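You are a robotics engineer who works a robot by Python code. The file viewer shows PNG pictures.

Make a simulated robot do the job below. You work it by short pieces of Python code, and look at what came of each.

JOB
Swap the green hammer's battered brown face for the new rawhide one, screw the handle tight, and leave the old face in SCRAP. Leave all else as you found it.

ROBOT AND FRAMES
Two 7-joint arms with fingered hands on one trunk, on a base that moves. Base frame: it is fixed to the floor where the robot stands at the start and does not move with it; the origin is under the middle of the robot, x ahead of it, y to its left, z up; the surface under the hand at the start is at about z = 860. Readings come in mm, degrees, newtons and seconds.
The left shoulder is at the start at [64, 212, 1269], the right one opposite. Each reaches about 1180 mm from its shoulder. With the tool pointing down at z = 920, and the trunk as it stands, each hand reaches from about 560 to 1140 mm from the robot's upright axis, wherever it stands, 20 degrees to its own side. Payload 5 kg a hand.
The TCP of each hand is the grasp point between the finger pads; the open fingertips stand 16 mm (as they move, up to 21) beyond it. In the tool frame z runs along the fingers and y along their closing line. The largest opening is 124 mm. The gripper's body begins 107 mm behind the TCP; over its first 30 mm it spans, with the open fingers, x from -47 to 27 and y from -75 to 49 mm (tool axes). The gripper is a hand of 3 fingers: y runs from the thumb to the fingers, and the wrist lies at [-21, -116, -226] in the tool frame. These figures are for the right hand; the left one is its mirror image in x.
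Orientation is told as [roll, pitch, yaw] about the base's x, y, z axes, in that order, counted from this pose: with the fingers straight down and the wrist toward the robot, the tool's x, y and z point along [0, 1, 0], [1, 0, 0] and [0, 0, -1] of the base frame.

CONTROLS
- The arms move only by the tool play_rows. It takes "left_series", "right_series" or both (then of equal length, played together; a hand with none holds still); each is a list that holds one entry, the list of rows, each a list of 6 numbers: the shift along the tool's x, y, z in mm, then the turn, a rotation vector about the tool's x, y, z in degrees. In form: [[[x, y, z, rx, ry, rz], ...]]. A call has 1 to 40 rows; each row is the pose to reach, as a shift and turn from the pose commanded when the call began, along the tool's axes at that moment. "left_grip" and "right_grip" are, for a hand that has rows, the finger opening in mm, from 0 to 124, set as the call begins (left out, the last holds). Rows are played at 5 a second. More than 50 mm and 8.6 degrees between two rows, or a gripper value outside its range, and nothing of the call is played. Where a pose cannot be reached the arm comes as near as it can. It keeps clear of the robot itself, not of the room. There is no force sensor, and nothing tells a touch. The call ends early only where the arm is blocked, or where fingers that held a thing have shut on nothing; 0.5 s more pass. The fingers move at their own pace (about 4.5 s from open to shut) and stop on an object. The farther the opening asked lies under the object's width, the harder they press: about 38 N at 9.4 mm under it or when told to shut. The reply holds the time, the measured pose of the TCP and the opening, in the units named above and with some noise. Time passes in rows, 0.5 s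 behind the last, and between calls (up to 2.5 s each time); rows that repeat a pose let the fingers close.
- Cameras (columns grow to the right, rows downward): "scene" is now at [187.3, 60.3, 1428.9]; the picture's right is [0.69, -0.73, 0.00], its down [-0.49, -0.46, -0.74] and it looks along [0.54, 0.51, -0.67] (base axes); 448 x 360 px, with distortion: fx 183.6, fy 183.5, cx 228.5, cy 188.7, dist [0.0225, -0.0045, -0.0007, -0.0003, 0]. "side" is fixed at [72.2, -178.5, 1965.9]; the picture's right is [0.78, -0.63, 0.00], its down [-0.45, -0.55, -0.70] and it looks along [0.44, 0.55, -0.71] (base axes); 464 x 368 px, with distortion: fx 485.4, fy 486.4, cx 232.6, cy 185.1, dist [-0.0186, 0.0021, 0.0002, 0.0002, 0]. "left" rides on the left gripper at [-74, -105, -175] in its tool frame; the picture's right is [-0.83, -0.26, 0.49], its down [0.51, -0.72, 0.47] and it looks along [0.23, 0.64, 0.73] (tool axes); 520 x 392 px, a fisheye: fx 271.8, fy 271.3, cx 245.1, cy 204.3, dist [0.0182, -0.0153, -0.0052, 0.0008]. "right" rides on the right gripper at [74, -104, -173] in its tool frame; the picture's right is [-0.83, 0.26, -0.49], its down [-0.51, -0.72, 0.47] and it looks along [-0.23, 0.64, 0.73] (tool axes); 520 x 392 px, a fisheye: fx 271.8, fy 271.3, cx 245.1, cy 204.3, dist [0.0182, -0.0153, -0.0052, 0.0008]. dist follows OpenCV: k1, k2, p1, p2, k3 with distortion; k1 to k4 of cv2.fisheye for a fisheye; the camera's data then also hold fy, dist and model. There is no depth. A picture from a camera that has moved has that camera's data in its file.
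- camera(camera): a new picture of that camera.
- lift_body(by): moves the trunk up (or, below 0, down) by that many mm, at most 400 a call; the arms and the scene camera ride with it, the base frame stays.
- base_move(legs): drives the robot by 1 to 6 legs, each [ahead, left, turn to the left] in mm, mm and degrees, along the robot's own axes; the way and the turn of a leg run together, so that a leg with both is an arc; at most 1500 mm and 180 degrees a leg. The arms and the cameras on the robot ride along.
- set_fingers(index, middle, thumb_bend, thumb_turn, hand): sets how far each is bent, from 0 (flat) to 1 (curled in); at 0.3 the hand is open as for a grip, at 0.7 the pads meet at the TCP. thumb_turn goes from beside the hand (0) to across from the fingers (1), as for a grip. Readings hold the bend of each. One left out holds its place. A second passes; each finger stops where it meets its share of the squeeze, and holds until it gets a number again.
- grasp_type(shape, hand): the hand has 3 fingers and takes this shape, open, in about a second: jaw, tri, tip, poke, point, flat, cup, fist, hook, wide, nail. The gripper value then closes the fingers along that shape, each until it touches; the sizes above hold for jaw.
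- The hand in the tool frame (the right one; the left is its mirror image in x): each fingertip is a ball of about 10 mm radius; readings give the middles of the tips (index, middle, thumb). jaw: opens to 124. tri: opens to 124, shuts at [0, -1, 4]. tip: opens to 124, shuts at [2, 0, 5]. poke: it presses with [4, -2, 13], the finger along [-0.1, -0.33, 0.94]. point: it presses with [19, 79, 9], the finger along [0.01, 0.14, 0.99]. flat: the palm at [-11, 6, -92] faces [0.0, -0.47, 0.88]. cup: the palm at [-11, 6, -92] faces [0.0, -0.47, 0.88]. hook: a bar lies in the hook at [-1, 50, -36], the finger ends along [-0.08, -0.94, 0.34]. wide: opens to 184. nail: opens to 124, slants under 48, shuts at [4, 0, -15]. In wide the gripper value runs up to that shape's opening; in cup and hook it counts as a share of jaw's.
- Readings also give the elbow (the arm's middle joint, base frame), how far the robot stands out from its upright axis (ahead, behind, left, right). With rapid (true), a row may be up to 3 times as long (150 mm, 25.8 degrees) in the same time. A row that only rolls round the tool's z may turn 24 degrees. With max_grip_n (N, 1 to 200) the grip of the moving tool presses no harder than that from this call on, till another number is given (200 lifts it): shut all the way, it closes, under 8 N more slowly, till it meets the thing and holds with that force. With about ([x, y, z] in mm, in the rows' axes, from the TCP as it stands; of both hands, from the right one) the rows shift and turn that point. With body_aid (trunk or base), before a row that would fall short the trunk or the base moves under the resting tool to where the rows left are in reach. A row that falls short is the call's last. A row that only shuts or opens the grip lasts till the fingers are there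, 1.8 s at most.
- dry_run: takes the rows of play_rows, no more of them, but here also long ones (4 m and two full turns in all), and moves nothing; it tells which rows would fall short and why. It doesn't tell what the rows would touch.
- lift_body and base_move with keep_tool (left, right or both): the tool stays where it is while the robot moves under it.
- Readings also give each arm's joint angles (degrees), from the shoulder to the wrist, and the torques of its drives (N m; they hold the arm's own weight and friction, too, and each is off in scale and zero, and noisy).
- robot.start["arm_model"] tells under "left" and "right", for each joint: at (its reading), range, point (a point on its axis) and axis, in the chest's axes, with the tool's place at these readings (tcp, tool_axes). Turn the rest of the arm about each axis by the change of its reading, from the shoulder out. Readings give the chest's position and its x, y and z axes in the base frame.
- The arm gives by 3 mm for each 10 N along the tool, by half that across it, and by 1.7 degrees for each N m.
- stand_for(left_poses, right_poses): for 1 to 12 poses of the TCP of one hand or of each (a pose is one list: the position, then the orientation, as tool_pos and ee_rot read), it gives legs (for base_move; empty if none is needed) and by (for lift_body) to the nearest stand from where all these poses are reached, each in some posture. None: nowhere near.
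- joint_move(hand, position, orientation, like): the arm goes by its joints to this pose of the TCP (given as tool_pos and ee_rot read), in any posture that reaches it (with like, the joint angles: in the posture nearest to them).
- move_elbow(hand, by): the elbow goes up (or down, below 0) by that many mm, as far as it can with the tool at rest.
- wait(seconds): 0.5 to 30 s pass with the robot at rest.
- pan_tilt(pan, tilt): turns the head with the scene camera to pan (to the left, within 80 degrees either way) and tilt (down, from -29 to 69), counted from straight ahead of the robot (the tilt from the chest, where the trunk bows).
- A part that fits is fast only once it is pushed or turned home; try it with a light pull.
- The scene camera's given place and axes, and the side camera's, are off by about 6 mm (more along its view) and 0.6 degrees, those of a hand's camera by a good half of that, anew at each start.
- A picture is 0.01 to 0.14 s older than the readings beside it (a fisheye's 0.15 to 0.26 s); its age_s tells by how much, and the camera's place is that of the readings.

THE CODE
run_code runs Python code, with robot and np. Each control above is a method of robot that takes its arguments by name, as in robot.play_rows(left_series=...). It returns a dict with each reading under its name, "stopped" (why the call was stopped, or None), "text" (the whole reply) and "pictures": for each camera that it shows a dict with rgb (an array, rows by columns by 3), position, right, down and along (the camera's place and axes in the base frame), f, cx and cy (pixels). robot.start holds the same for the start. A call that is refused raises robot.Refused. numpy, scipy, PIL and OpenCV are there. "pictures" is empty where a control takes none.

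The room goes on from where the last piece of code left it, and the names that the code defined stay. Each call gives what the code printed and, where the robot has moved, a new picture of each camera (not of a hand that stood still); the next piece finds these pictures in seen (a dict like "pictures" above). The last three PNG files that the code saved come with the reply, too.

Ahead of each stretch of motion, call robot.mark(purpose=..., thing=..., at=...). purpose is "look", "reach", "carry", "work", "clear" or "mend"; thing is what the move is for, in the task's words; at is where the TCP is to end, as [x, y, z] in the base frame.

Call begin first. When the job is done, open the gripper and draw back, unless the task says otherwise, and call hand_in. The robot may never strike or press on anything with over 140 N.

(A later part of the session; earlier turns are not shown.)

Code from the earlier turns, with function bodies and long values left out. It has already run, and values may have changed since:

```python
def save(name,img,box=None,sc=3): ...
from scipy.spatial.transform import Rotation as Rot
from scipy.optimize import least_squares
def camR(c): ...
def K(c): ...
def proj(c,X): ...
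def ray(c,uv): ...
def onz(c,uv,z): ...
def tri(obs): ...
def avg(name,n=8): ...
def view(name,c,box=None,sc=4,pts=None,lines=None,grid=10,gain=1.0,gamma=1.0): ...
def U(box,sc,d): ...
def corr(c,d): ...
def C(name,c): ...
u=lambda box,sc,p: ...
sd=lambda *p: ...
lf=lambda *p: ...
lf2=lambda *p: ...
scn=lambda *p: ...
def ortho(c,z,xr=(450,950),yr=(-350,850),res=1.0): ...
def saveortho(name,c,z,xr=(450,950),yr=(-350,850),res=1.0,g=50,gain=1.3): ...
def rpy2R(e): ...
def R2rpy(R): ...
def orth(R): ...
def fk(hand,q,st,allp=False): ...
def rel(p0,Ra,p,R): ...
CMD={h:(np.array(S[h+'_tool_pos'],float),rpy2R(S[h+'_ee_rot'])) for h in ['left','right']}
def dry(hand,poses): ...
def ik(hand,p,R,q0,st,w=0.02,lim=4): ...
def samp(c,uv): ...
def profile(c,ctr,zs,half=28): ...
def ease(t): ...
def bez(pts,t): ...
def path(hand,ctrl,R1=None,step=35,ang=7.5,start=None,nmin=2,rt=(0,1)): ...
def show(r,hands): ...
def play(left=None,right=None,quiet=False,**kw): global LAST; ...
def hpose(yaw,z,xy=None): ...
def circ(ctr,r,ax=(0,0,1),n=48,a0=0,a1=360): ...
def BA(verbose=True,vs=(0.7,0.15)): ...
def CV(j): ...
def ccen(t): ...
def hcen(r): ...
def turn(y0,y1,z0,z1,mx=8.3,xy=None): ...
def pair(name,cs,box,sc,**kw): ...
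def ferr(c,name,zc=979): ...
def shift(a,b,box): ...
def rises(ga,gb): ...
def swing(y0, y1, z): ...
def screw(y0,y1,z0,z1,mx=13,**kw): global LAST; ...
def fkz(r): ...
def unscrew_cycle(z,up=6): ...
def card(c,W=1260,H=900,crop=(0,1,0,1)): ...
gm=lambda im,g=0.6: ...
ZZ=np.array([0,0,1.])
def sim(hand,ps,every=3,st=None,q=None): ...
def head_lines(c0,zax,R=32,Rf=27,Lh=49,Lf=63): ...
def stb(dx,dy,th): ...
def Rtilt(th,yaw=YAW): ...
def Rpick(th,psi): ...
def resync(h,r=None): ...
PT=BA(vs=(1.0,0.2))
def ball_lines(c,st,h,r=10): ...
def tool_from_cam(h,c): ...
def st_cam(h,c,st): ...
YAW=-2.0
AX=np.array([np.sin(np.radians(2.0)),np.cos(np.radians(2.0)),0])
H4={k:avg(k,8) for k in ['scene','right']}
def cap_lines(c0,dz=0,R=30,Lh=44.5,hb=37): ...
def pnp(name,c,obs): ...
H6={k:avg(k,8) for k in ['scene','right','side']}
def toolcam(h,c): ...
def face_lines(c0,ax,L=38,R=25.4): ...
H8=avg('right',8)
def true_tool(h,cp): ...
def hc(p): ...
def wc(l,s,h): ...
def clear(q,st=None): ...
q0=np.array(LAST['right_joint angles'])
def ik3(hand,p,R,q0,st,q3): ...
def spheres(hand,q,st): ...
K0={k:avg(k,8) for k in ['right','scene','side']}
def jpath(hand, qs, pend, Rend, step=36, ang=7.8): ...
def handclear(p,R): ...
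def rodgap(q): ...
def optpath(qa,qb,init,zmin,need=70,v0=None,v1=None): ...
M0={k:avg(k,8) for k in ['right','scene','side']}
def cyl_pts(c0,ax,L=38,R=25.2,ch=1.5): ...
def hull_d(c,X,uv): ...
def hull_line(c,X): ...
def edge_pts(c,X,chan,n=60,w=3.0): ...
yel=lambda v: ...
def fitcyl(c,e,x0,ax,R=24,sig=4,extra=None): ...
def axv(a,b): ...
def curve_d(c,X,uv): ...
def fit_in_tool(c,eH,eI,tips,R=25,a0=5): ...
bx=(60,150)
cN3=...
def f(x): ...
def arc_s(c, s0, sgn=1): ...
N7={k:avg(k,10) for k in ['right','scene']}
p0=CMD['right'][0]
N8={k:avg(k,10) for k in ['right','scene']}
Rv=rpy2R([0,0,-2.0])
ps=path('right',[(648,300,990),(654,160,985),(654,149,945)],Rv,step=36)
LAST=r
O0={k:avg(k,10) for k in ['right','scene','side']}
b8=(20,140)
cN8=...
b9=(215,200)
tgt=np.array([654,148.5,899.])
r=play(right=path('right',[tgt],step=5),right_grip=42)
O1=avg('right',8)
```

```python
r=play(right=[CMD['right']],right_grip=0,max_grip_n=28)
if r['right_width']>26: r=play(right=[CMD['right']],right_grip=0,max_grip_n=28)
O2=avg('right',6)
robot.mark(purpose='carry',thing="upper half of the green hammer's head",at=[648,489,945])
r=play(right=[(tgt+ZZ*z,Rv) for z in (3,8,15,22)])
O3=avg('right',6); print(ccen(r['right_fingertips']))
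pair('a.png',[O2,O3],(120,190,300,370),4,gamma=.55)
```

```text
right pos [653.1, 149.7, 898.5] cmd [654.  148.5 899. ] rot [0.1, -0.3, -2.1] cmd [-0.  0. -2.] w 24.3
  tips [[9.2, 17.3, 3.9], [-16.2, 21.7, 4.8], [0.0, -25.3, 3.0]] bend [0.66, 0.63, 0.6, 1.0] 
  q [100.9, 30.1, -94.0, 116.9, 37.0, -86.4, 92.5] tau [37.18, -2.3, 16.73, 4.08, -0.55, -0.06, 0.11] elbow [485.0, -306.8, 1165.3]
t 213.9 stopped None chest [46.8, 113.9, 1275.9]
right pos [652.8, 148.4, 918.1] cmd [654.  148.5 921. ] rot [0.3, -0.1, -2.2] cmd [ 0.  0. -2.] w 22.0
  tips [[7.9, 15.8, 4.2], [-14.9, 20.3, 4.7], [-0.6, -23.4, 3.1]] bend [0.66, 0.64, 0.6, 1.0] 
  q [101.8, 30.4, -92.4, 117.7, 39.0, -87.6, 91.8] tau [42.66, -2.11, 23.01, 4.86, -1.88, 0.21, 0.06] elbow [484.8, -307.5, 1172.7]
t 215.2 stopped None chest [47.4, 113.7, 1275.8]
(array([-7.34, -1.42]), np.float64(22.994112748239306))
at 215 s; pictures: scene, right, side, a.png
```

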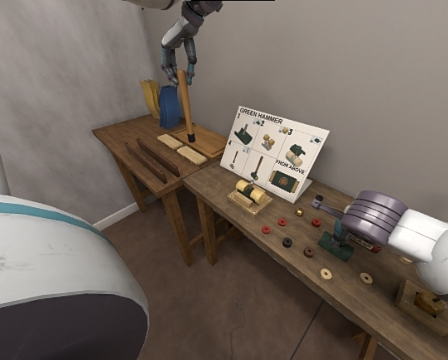

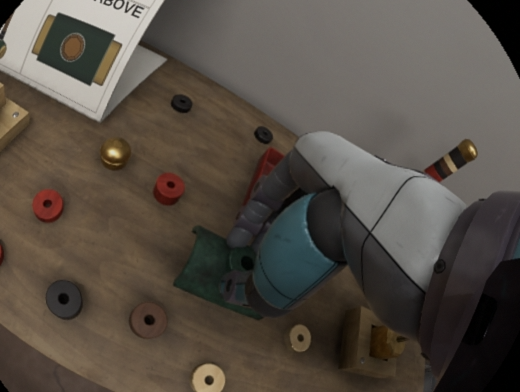

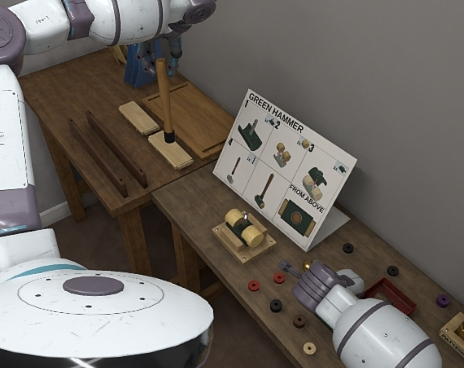

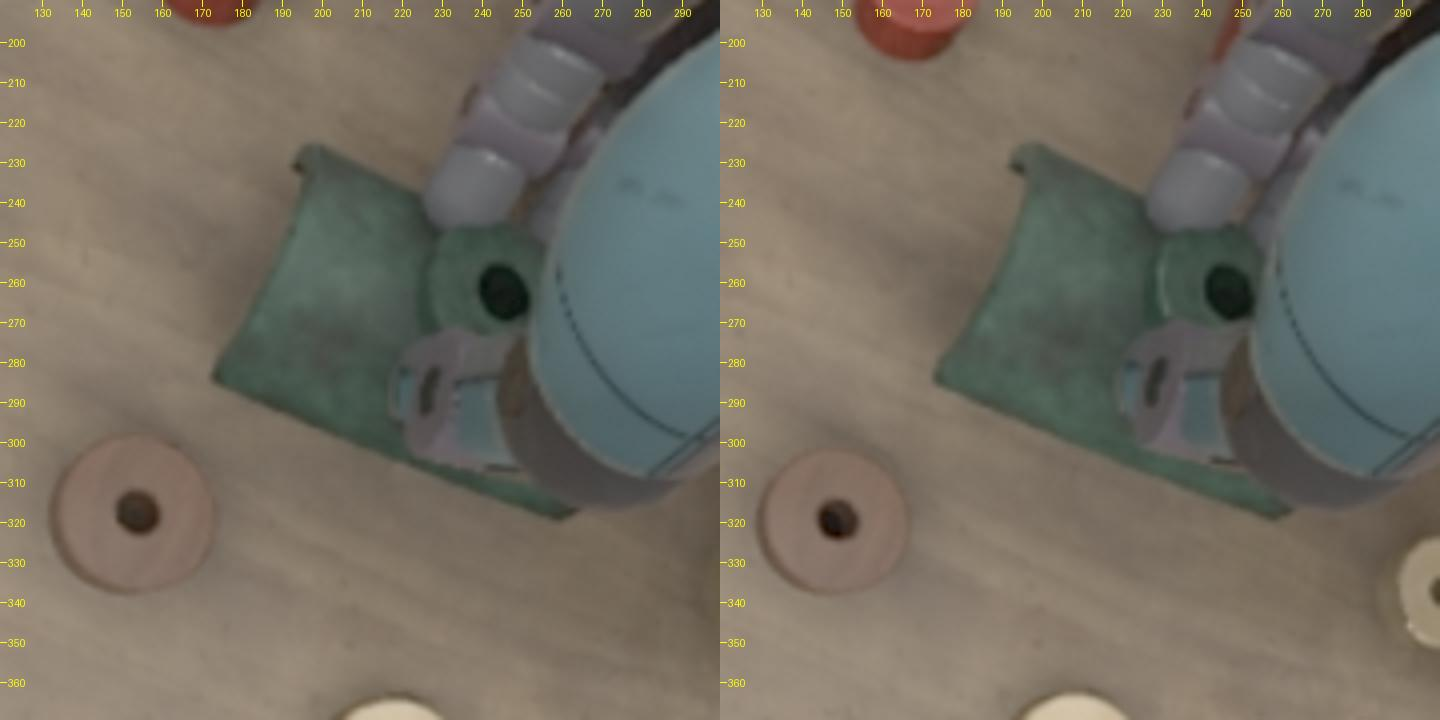

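```python
def darkc(c,uv,rad):
    uv=np.array(uv,float); img=c['rgb'].mean(2)
    for i in range(5):
        ys,xs=np.mgrid[int(uv[1]-rad-2):int(uv[1]+rad+3),int(uv[0]-rad-2):int(uv[0]+rad+3)]
        m=np.hypot(xs-uv[0],ys-uv[1])<=rad; v=img[ys,xs]; th=(np.percentile(v[m],85)+v[m].min())/2
        w=np.clip((th-v)/(0.3*(th-v[m].min()))+.5,0,1)*m; uv=np.array([(w*xs).sum(),(w*ys).sum()])/w.sum()
    return uv
def beadpnp(c,keys):
    c0=C('right',c); return pnp('right',c,{k:darkc(c,proj(c0,PT[k])[0],7) for k in keys})
ks=['brown','red3','red2','black1','cream2']
cO0=beadpnp(O0['right'],ks); cO1=beadpnp(O1,ks)
h0=darkc(O0['right'],(223,276),10); h1=darkc(O1,(245,262),11)
X,e=tri([(cO0,h0),(cO1,h1)]); print('hole',X,e,h1)
Xs,e=tri([(cO0,h0),(cO1,h1),(CV(2),darkc(M0['side'],(334,314.5),4.5)),(C('right',K0['right']),darkc(K0['right'],(104,366),11))]); print('with side',Xs,e)
p,R=true_tool('right',cO1); print(p,R.T@(X-p),R.T@(Xs-p))
print('hole now',darkc(O3,(246.5,262),9.5))
cN7=pnp('right',N7['right'],U((40,140),5,dict(sNL=(158,565),sNR=(842,905),pNR=(879,989),pNL=(74,590),pFL=(416,112),kNL=(251,595),kNR=(737,836),kFL=(560,124),kFR=(942,318))))
X7,e=tri([(cN7,u((40,140),5,(720,183))),(cN8,u(b8,5,(671,264))),(CV(2),u(b9,12,(1096-720,166)))]); print('stud',hc(X7),e)
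print('stud foot',[hc(onz(c,u(b,5,q),908)) for c,b,q in ((cN7,(40,140),(629,436)),(cN8,b8,(603,462)))],'before',hc(onz(cN3,u(bx,5.5,(622,496)),908)))
print('rim corners',[hc(tri([(cN7,u((40,140),5,a)),(cN8,u(b8,5,b))])[0]) for a,b in (((455,490),(452,516)),((672,600),(635,615)),((301,409),(322,442)),((834,676),(770,686)))])
cH4=pnp('right',H4['right'],U((120-180,170),4,dict(sFL=(917,226),sNL=(770,524),sNR=(1205,715),pNR=(1228,766),pFL=(902,176),kNR=(1172,694)))); p4,R4=true_tool('right',cH4); print('H4 tcp',hc(p4),'cmd-true',np.array([648,489,973])-p4)
```

```text
pnp [-0.01  0.41 -0.38 -0.13  0.09  0.08] rms 0.14047515749651798
pnp [ 0.87 -0.87 -1.25 -0.16  0.09  0.13] rms 0.21364743356721386
hole [651.89 146.03 893.74] [array([-0. , -0.1]), array([0. , 0.1])] [245.39 263.06]
with side [652.12 145.66 892.98] [array([0. , 0.1]), array([0. , 0.3]), array([-0.3, -0.2]), array([ 0.7, -0.3])]
[653.7  150.63 899.02] [-4.69 -1.64  5.26] [-5.05 -1.4   6.02]
hole now [246.85 262.67]
pnp [ 0.78  0.95 -0.27 -0.2   0.1  -0.07] rms 0.345600096306104
stud [ 9.07 -1.84 56.11] [array([ 0.1, -0.2]), array([-0.2,  0.6]), array([ 0.1, -0.1])]
stud foot [array([-2.2 , -0.03,  3.5 ]), array([-0.65, -0.67,  3.5 ])] before [-1.7  -0.81  3.5 ]
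rim corners [array([-23.16, -19.75,   1.44]), array([-21.56,  17.15,  -2.57]), array([-25.12, -45.98,   5.5 ]), array([-24.77,  43.73,   5.11])]
pnp [ 1.39  1.17  0.54 -0.07  0.02  0.15] rms 0.2386965224958995
H4 tcp [ 1.54 -3.84 67.26] cmd-true [-1.57 -1.79  1.24]
at 215 s; pictures: none, as the robot has not moved
```

```python
MOUTH=np.array([-5.8,-0.95,17.5]); ST=wc(9.0,-1.6,56.1); SU=ST-wc(0.5,-0.6,3.5); SU/=np.linalg.norm(SU)
Rc=rpy2R([-1.5,8,-1.8]); OFFR=np.array([-0.3,-1.5,1.0])
hov=ST+SU*11-Rc@MOUTH+OFFR; print(hov)
p0=CMD['right'][0]
ps=path('right',[p0+[0,5,105],hov+[3,-120,50],hov+SU*35,hov],Rc,step=27)
d=dry('right',ps+[(hov-SU*45,Rc)])['text']; print(d); assert d.startswith('every')
print([ (round(p[1]),round(p[2])) for p,R in ps])
r=play(right=ps)
O4={k:avg(k,10) for k in ['right','scene']}
view('a.png',O4['right'],(100,185,300,375),6,gamma=.55)
view('b.png',O4['scene'],(220,150,290,220),13,gamma=.7)
```

```text
[661.96 493.08 989.5 ]
every row is in reach
right fingertips at the last pose, as now bent (base frame): [[671.0, 501.0, 937.0], [674.0, 478.0, 936.0], [632.0, 494.0, 944.0]]
[(149, 928), (151, 937), (155, 947), (162, 958), (172, 968), (184, 979), (200, 988), (219, 997), (241, 1005), (265, 1011), (290, 1016), (316, 1019), (342, 1022), (367, 1023), (391, 1023), (412, 1021), (431, 1019), (448, 1017), (461, 1013), (472, 1010), (480, 1006), (486, 1002), (490, 998), (492, 995), (493, 992), (493, 989)]
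right pos [666.1, 491.9, 999.6] cmd [662.  493.1 989.5] rot [-1.2, 7.4, -2.0] cmd [-1.5  8.  -1.8] w 23.5
  tips [[9.1, 15.9, 3.6], [-16.5, 21.3, 4.2], [0.0, -22.2, 1.1]] bend [0.67, 0.63, 0.6, 1.0] 
  q [110.5, -12.4, -89.6, 74.7, 56.4, -90.8, 88.4] tau [27.39, -9.81, 10.8, 4.59, 2.51, 1.33, 0.13] elbow [522.3, 41.0, 1237.5]
t 220.6 stopped None chest [45.3, 112.4, 1277.9]
at 221 s; pictures: scene, right, side, a.png, b.png
```

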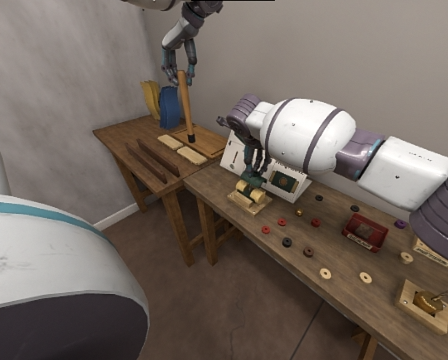

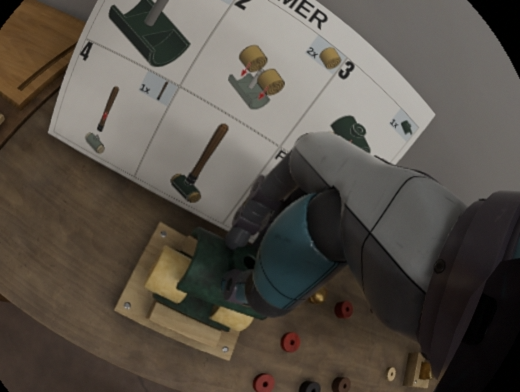

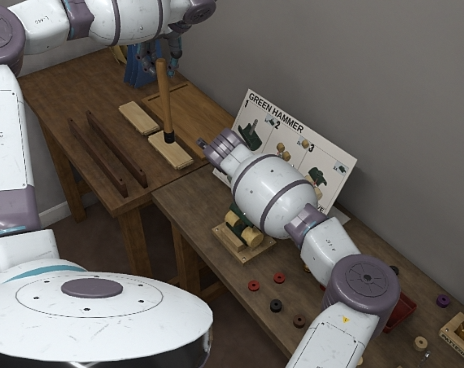

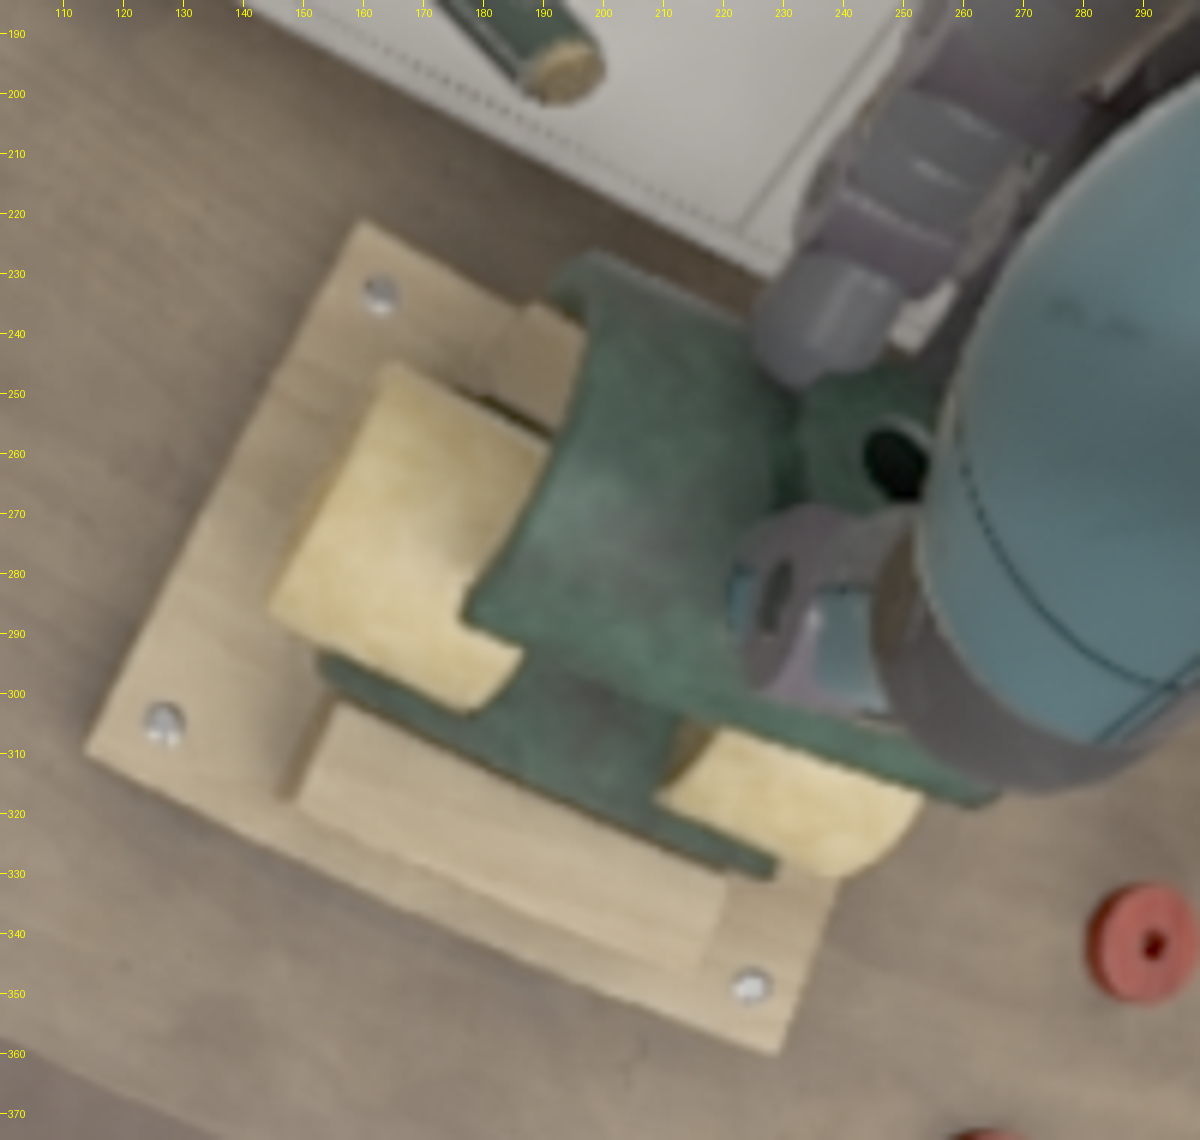

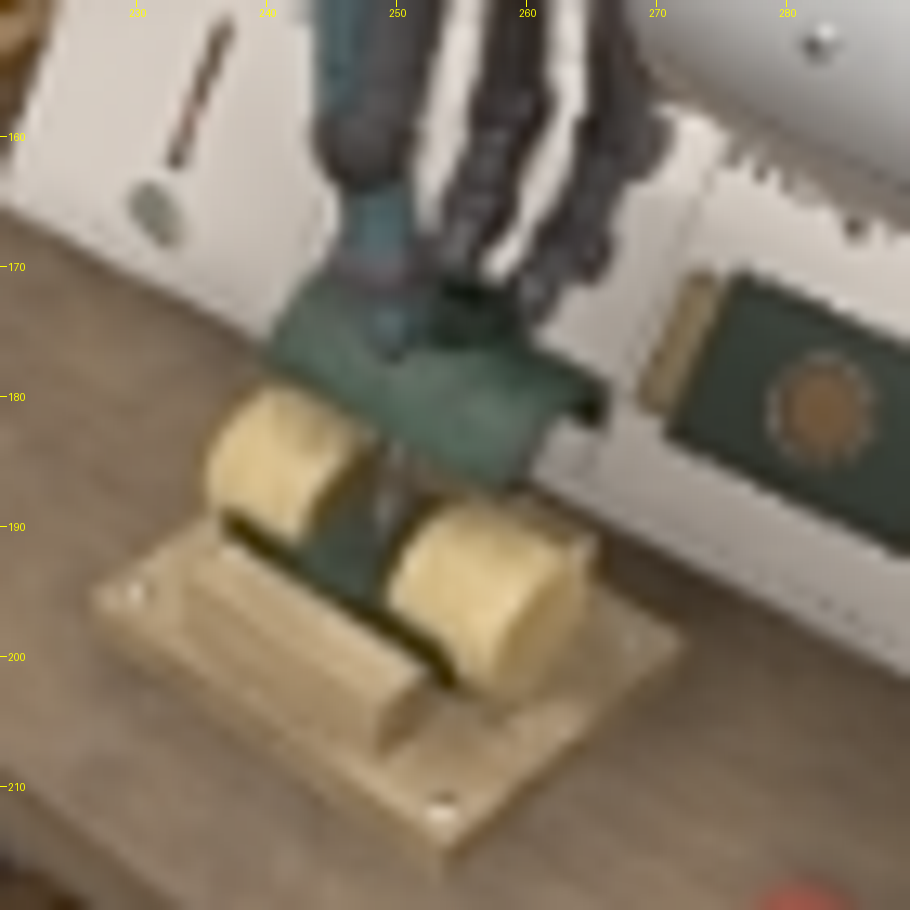

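```python
b10=(100,185)
cO4=pnp('right',O4['right'],U(b10,6,dict(sNL=(163,723),sNR=(751,987),sFL=(381,295),pNR=(779,1054),pNL=(82,749),pFL=(360,216),kNL=(294,805),kNR=(700,970),kFL=(534,302))))
p,R=true_tool('right',cO4); print('tcp',hc(p),R2rpy(R),'cmd-true',CMD['right'][0]-p)
# cap model: origin = mouth, z up along the hole, y along the head
def cap_model(Lh=44.5,Ro=29.5,H=33.5,dz=3.0):
    a=np.radians(np.linspace(np.degrees(np.arcsin(dz/Ro)),180-np.degrees(np.arcsin(dz/Ro)),60))
    arc=lambda y:np.c_[Ro*np.cos(a),np.full(60,y),Ro*np.sin(a)-dz]
    return dict(arcL=arc(Lh),arcR=arc(-Lh),hole=np.array([[0,0,H]]),NL=arc(Lh)[-1:],NR=arc(-Lh)[-1:],FL=arc(Lh)[:1],boss=circ([0,0,H],15.5),holec=circ([0,0,H],6.5),mouth=circ([0,0,0],6.5))
CM=cap_model()
def fitcap(c,obs,x0,R0_=None):
    R0_=Rot.from_euler('z',YAW,degrees=True) if R0_ is None else R0_
    T=lambda x,P_:x[:3]+(Rot.from_rotvec(np.radians(x[3:]))*R0_).apply(P_)
    f=lambda x:np.r_[np.concatenate([(proj(c,T(x,CM[k]))[0]-obs[k])/.4 for k in obs]),(x[:3]-x0[:3])/[8,8,1.0],(x[3:]-x0[3:])/10]
    s=least_squares(f,x0); print('cap mouth',s.x[:3],hc(s.x[:3]),'tilt',s.x[3:],'res',s.fun[:-6]*.4)
    return s.x,[T(s.x,CM[k]) for k in ('arcL','arcR','boss','holec','mouth')]
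cO2=beadpnp(O2,ks)
oO2=U((120,190),4,dict(NL=(211,379),NR=(561,521),FL=(292,168))); oO2['hole']=darkc(O2,(245,262),9.5)
x2,l2=fitcap(cO2,oO2,np.array([652,146,860,0,0,0.]))
oO4=U(b10,6,dict(NL=(457,619),NR=(975,811),FL=(545,301),hole=(897,464)))
x4,l4=fitcap(cO4,oO4,np.r_[ST,0,8,0.])
print('rim corners now',[hc(onz(cO4,u(b10,6,q),909.8)) for q in ((323,648),(778,858))],'before',[hc(onz(cN8,u(b8,5,q),909.8)) for q in ((322,442),(770,686))])
view('a.png',cO4,(140,210,290,345),8,gamma=.5,lines=l4+[circ(ST,6,SU)])
view('b.png',cO2,(140,210,290,345),8,gamma=.5,lines=l2)
pair('c.png',[O0['side'],avg('side',10)],(215,195,275,260),12,gamma=.6)
```

```text
pnp [-0.7   0.59  0.02 -0.18  0.2   0.08] rms 0.3884711626240686
tcp [18.37 -5.99 95.66] [-1.46  7.32 -2.32] cmd-true [ -4.51   0.73 -10.67]
pnp [ 0.17 -0.25 -0.06 -0.18  0.07  0.13] rms 0.1957240141904015
cap mouth [650.17 146.1  857.54] [ 14.17 340.61 -46.96] tilt [1.83 5.65 2.71] res [ 0.42  0.06  0.6   0.83 -0.5  -1.   -0.33 -0.  ]
cap mouth [656.13 485.99 959.88] [ 8.26  0.73 55.38] tilt [ 4.48 19.34  5.36] res [ 0.92 -0.13  0.66  0.71 -0.46 -0.99 -1.05  0.39]
rim corners now [array([-26.43, -47.49,   5.3 ]), array([-26.25,  43.56,   5.3 ])] before [array([-25.01, -45.79,   5.3 ]), array([-24.74,  43.63,   5.3 ])]
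at 221 s; pictures: a.png, b.png, c.png
```

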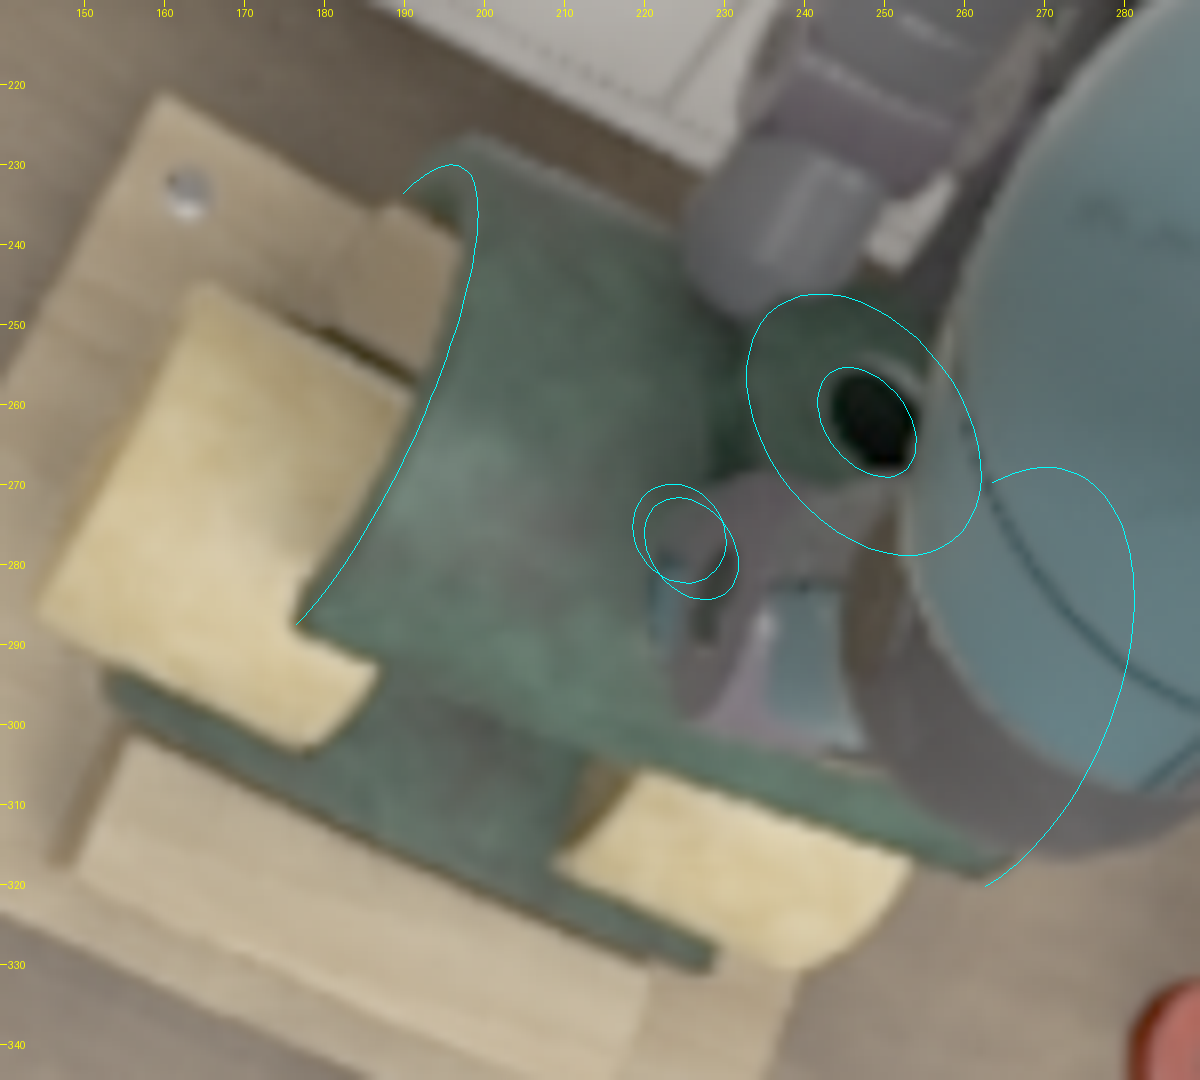

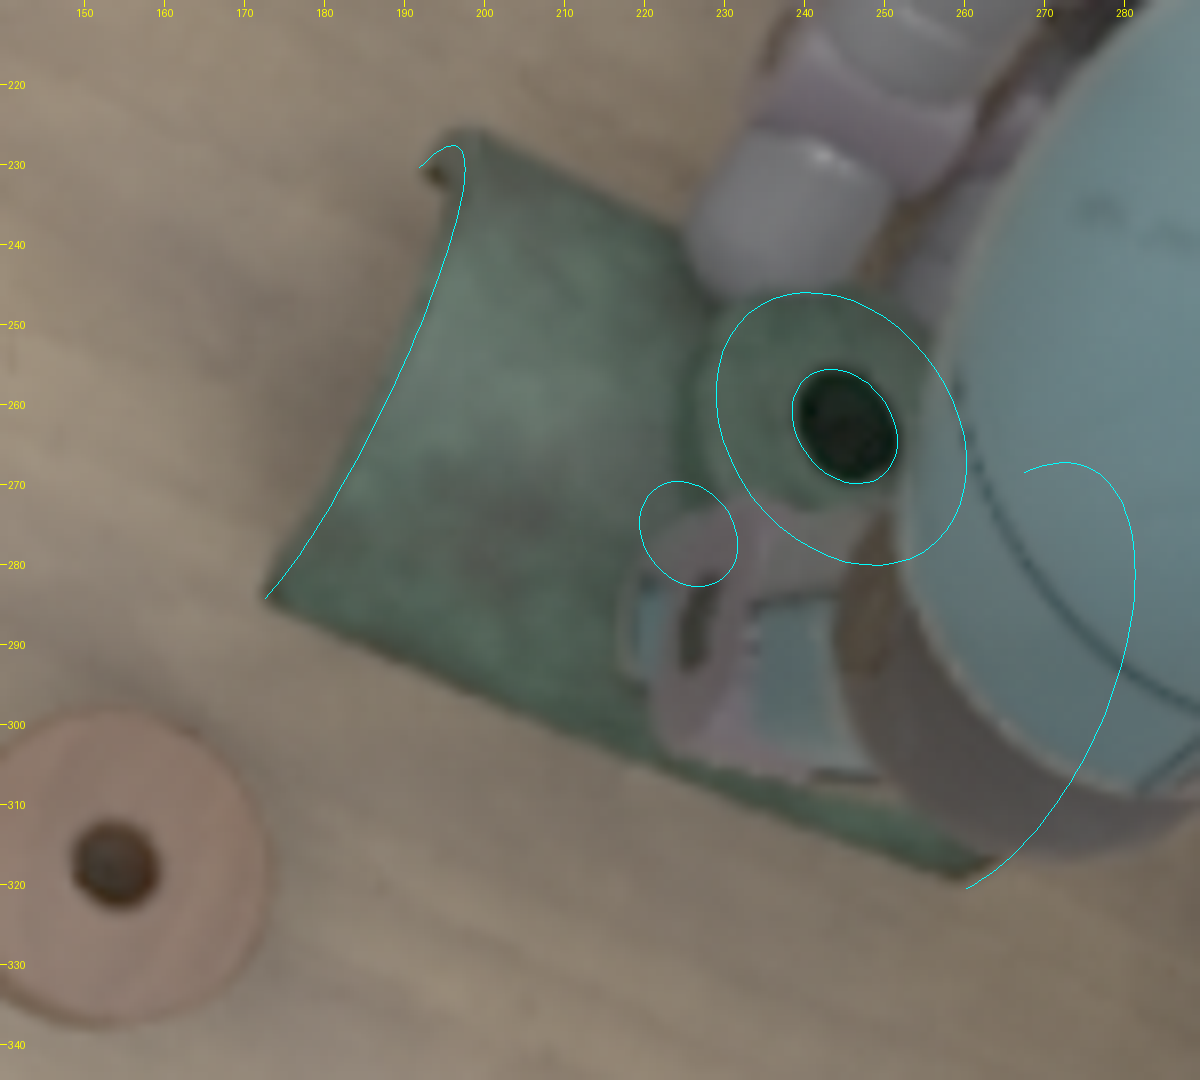

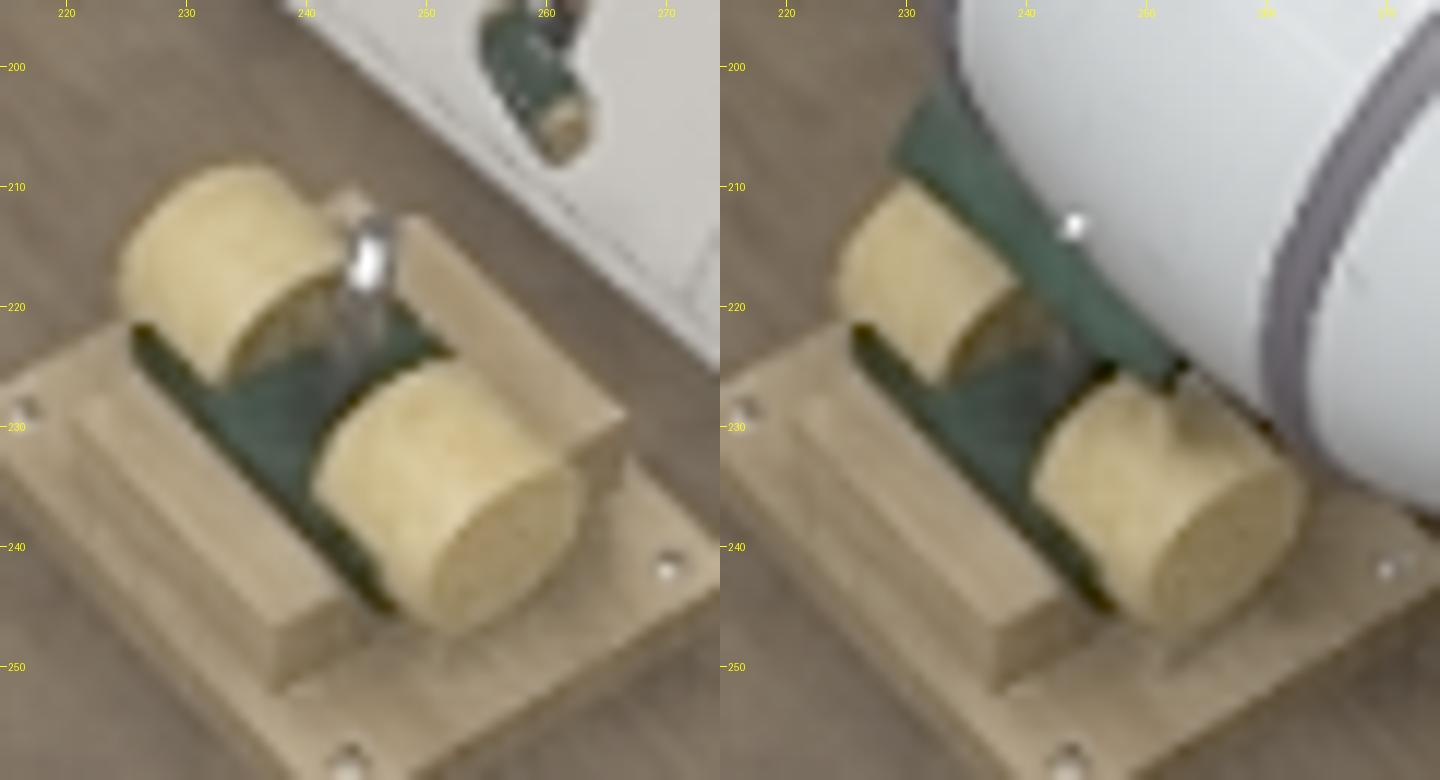

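```python
robot.mark(purpose='mend',thing="upper half of the green hammer's head",at=[665,493,1006])
p0=CMD['right'][0]
r=play(right=[(p0+SU*a,Rc) for a in (5,11,15,17)])
O5={k:avg(k,12) for k in ['right','scene','side']}
view('a.png',O5['right'],(100,185,300,375),6,gamma=.55)
view('b.png',O5['right'],(165,215,275,330),10,gamma=.45)
view('c.png',O2,(165,215,275,330),10,gamma=.45)
```

```text
right pos [664.9, 493.3, 1004.4] cmd [ 664.7  493.3 1006.3] rot [-1.1, 7.8, -1.9] cmd [-1.5  8.  -1.8] w 22.8
  tips [[9.9, 16.2, 3.8], [-16.5, 21.3, 4.2], [-0.8, -22.2, 1.5]] bend [0.67, 0.63, 0.6, 1.0] 
  q [110.8, -12.5, -88.9, 74.8, 56.7, -91.3, 88.1] tau [44.96, -4.35, 21.13, 0.67, -1.52, 0.27, 0.31] elbow [523.0, 41.9, 1238.7]
t 221.9 stopped None chest [47.3, 114.6, 1277.9]
at 222 s; pictures: scene, right, side, a.png, b.png, c.png
```

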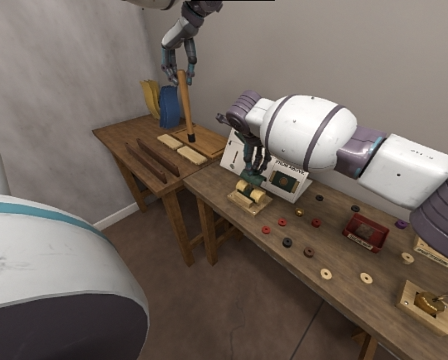

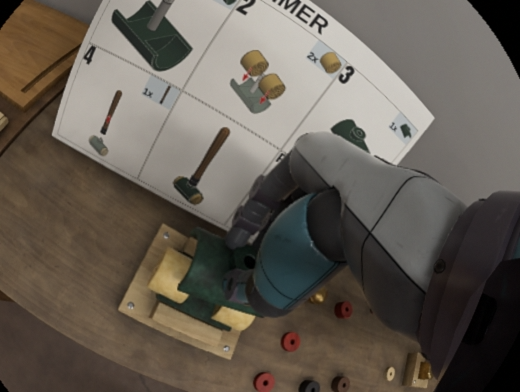

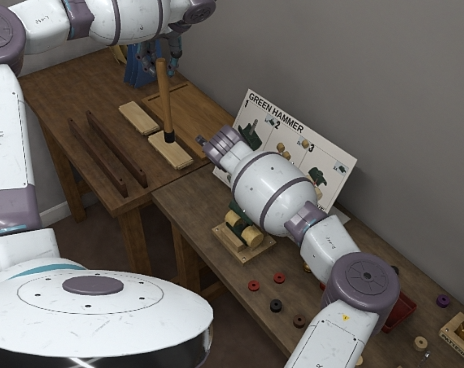

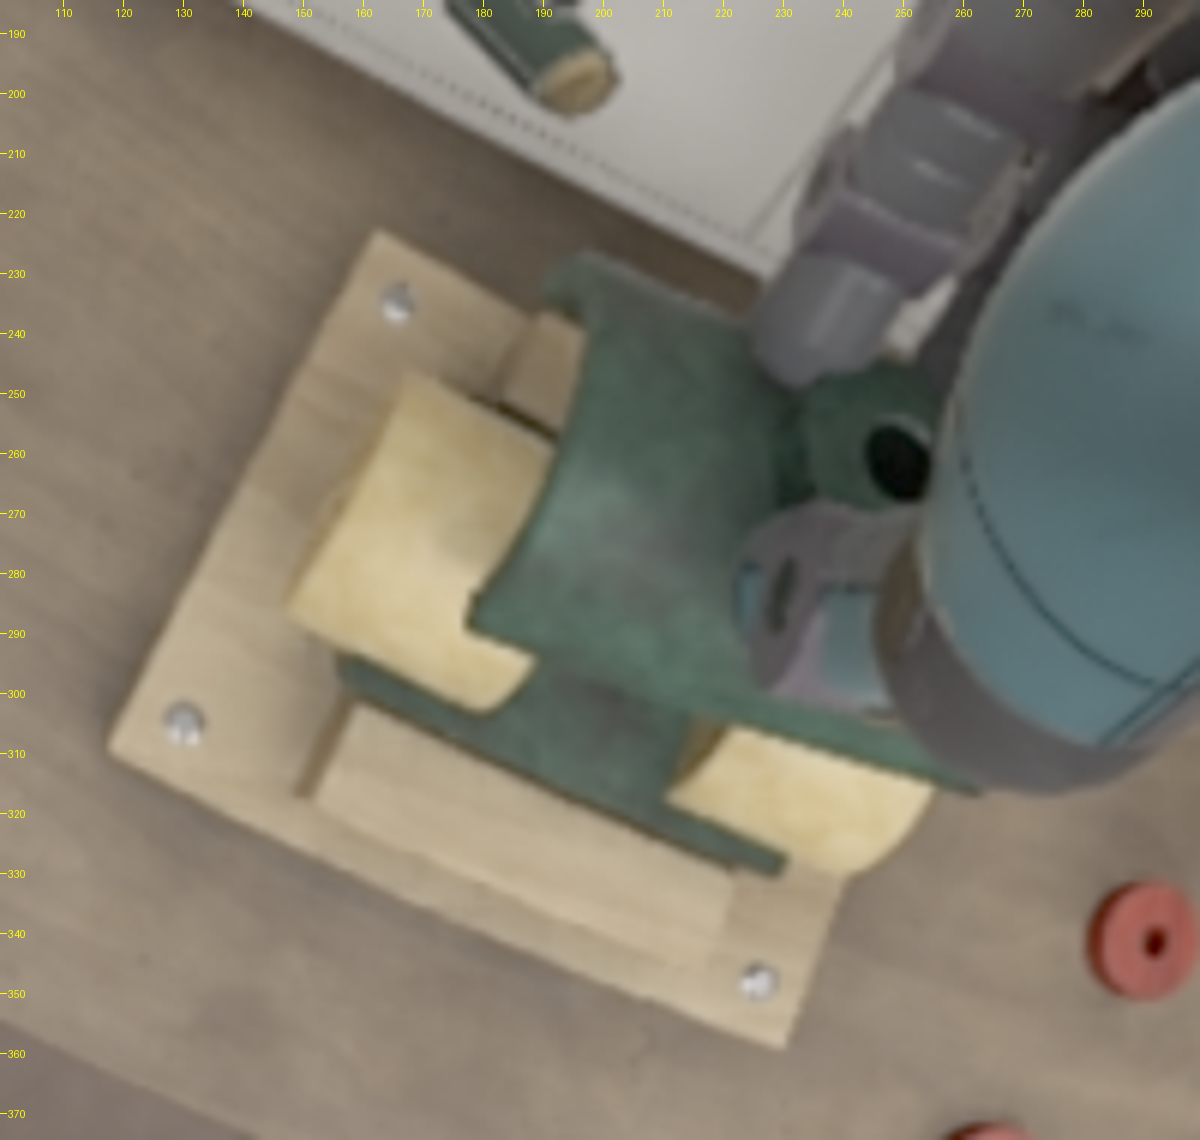

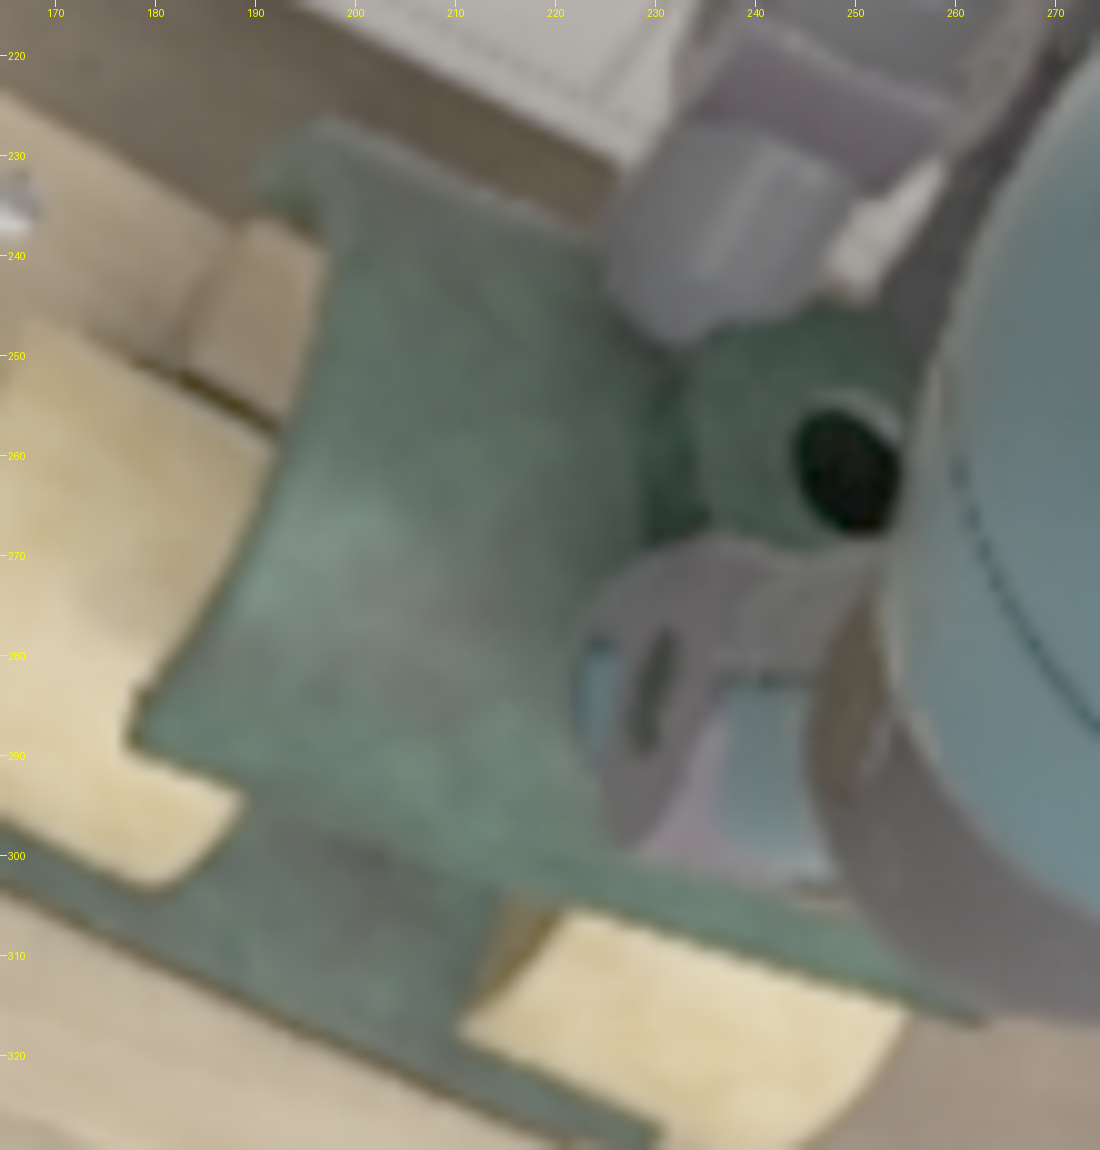

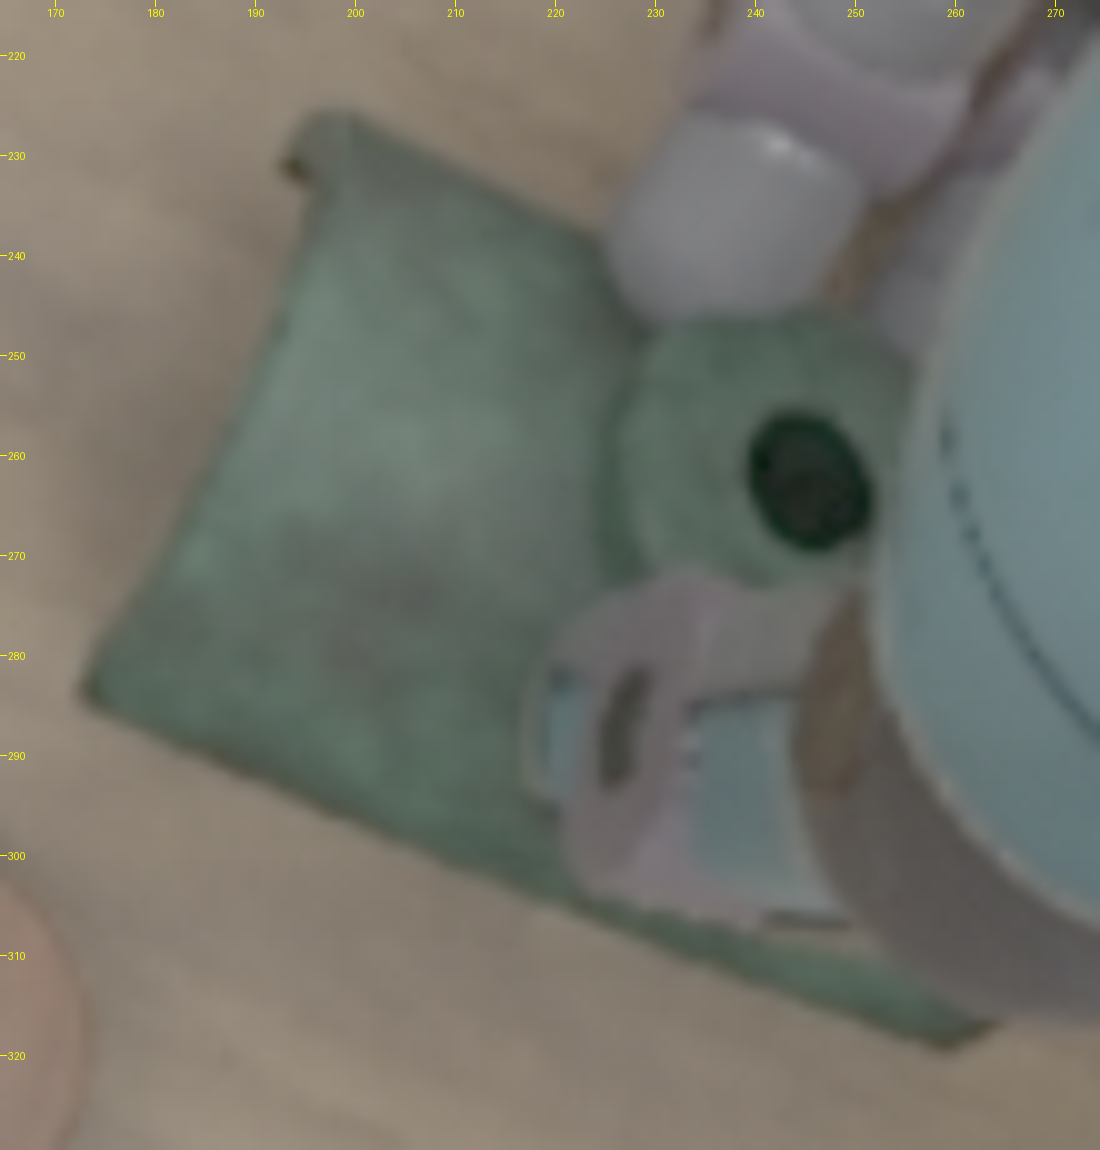

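```python
b11=(165,215); UU=lambda L:[u(b11,10,q) for q in L]
ob2=dict(NL=UU([(76,695)]),NR=UU([(950,1052)]),FL=UU([(275,165)]),hole=UU([(811,481)]),arc=UU([(130,600),(190,490),(250,380),(300,270),(315,210)]),near=UU([(200,757),(400,843),(600,922),(800,998)]),far=UU([(400,136),(500,187),(590,233)]),boss=UU([(617,450),(640,540),(645,370),(780,305)]))
ob5=dict(NL=UU([(123,746)]),NR=UU([(985,1027)]),FL=UU([(243,205)]),hole=UU([(852,463)]),arc=UU([(180,640),(240,540),(285,430),(315,330),(329,260)]),near=UU([(235,789),(570,905),(750,965),(900,1010)]),far=UU([(400,143),(500,188),(590,228)]),boss=UU([(697,450),(706,510),(700,370),(830,298)]))
def cap_model(sh):
    Lh,Ro,Ri,H,dz,Rb=sh
    def arc(y,R):
        a0=np.arcsin(dz/R); a=np.linspace(a0,np.pi-a0,80); return np.c_[R*np.cos(a),np.full(80,y),R*np.sin(a)-dz]
    aL=arc(Lh,Ro); aR=arc(-Lh,Ro)
    return dict(NL=aL[-1:],NR=aR[-1:],FL=aL[:1],FR=aR[:1],hole=np.array([[0,0,H]]),arc=arc(Lh,Ri),arcRi=arc(-Lh,Ri),near=np.linspace(aL[-1],aR[-1],30),aL=aL,aR=aR,boss=circ([0,0,H],Rb,n=80),mouth=circ([0,0,0],6.5))
def seg_d(P_,q):
    a=P_[:-1]; d=np.diff(P_,axis=0); t=np.clip(((q-a)*d).sum(1)/(d*d).sum(1),0,1); e=q-(a+t[:,None]*d); i=np.linalg.norm(e,axis=1).argmin()
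    return np.linalg.norm(e[i])*np.sign(d[i,0]*e[i,1]-d[i,1]*e[i,0])
RY=Rot.from_euler('z',YAW,degrees=True)
Tc=lambda x,P_:x[:3]+(RY*Rot.from_rotvec(np.radians(x[3:6]))).apply(P_)
def cap_res(c,ob,x,M):
    r_=[]
    for k,v in ob.items():
        v=np.array(v)
        if k=='far':
            for q in v:
                r_.append([min(seg_d(proj(c,Tc(x,np.linspace(M['aL'][i],M['aR'][i],8))),q)*-1 for i in range(0,36,2))])
        elif len(M[k])==1: r_.append(proj(c,Tc(x,M[k]))[0]-v[0])
        else:
            P_=proj(c,Tc(x,M[k])); r_.append([seg_d(P_,q) for q in v])
    return np.concatenate(r_)/.4
sh0=np.array([44.5,30,25,33.5,2,16])
ob0=dict(NL=[u((100,170),5,(305,623))],FL=[u((100,170),5,(397,386))],hole=[h0])
def f(y):
    x=np.r_[y[:3],0,0,y[3]]; M=cap_model(y[4:])
    return np.r_[cap_res(cO2,ob2,x,M),cap_res(cO0,ob0,x,M)*.5,(y[2]-860)/1,(y[4:]-sh0)/[1,1,.5,2,2,1]]
s=least_squares(f,np.r_[652,146,860,.1,sh0],x_scale=1,diff_step=None); SH=s.x[4:]; print(s.x,np.sqrt(np.mean(s.fun**2))*.4)
CM=cap_model(SH); xt=np.r_[s.x[:3],0,0,s.x[3]]
s=least_squares(lambda x:cap_res(cO2,ob2,x,CM),xt); print('free refit on table',s.x)
cO5=pnp('right',O5['right'],U(b10,6,dict(sNL=(184,723),sNR=(758,982),sFL=(398,304),pNR=(785,1049),pNL=(104,749),pFL=(378,226),kNL=(312,802),kNR=(712,964),kFL=(545,310))))
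p5,R5=true_tool('right',cO5); print('tcp',hc(p5),R2rpy(R5),'cmd-true',CMD['right'][0]-p5)
hz=lambda x:(R5.T@(Tc(x,CM['hole'])[0]-p5))[2]
s=least_squares(lambda x:np.r_[cap_res(cO5,ob5,x,CM),(hz(x)-4)/1.5],np.r_[ST+ZZ*5,3,15,3]); x5=s.x; print('now',hc(x5[:3]),x5[3:],np.sqrt(np.mean(s.fun**2))*.4,hz(x5))
ln=[Tc(x5,CM[k]) for k in ('aL','aR','arc','near','boss','mouth')]
view('a.png',cO5,(165,215,275,330),9,gamma=.45,lines=ln)
sdc=dict(CV(2)); sdc['rgb']=O5['side']['rgb']; view('b.png',sdc,(215,190,275,250),14,gamma=.55,lines=ln)
view('c.png',O5['scene'],(220,160,280,220),16,gamma=.6)
```

```text
[649.61 147.28 859.67   2.67  43.99  28.53  24.74  36.99  -3.83  16.7 ] 0.4468029305685818
free refit on table [649.54 146.89 859.23  -0.6    1.06   2.2 ]
pnp [-2.23  1.77 -0.36 -0.1   0.11  0.16] rms 0.40195550836608857
tcp [ 17.1   -9.47 101.19] [-1.21  7.68 -2.16] cmd-true [-0.64 -2.56  0.59]
now [ 6.45 -4.58 64.93] [ 3.01 16.38  7.3 ] 0.7810443272050416 0.961414715985195
at 222 s; pictures: a.png, b.png, c.png
```

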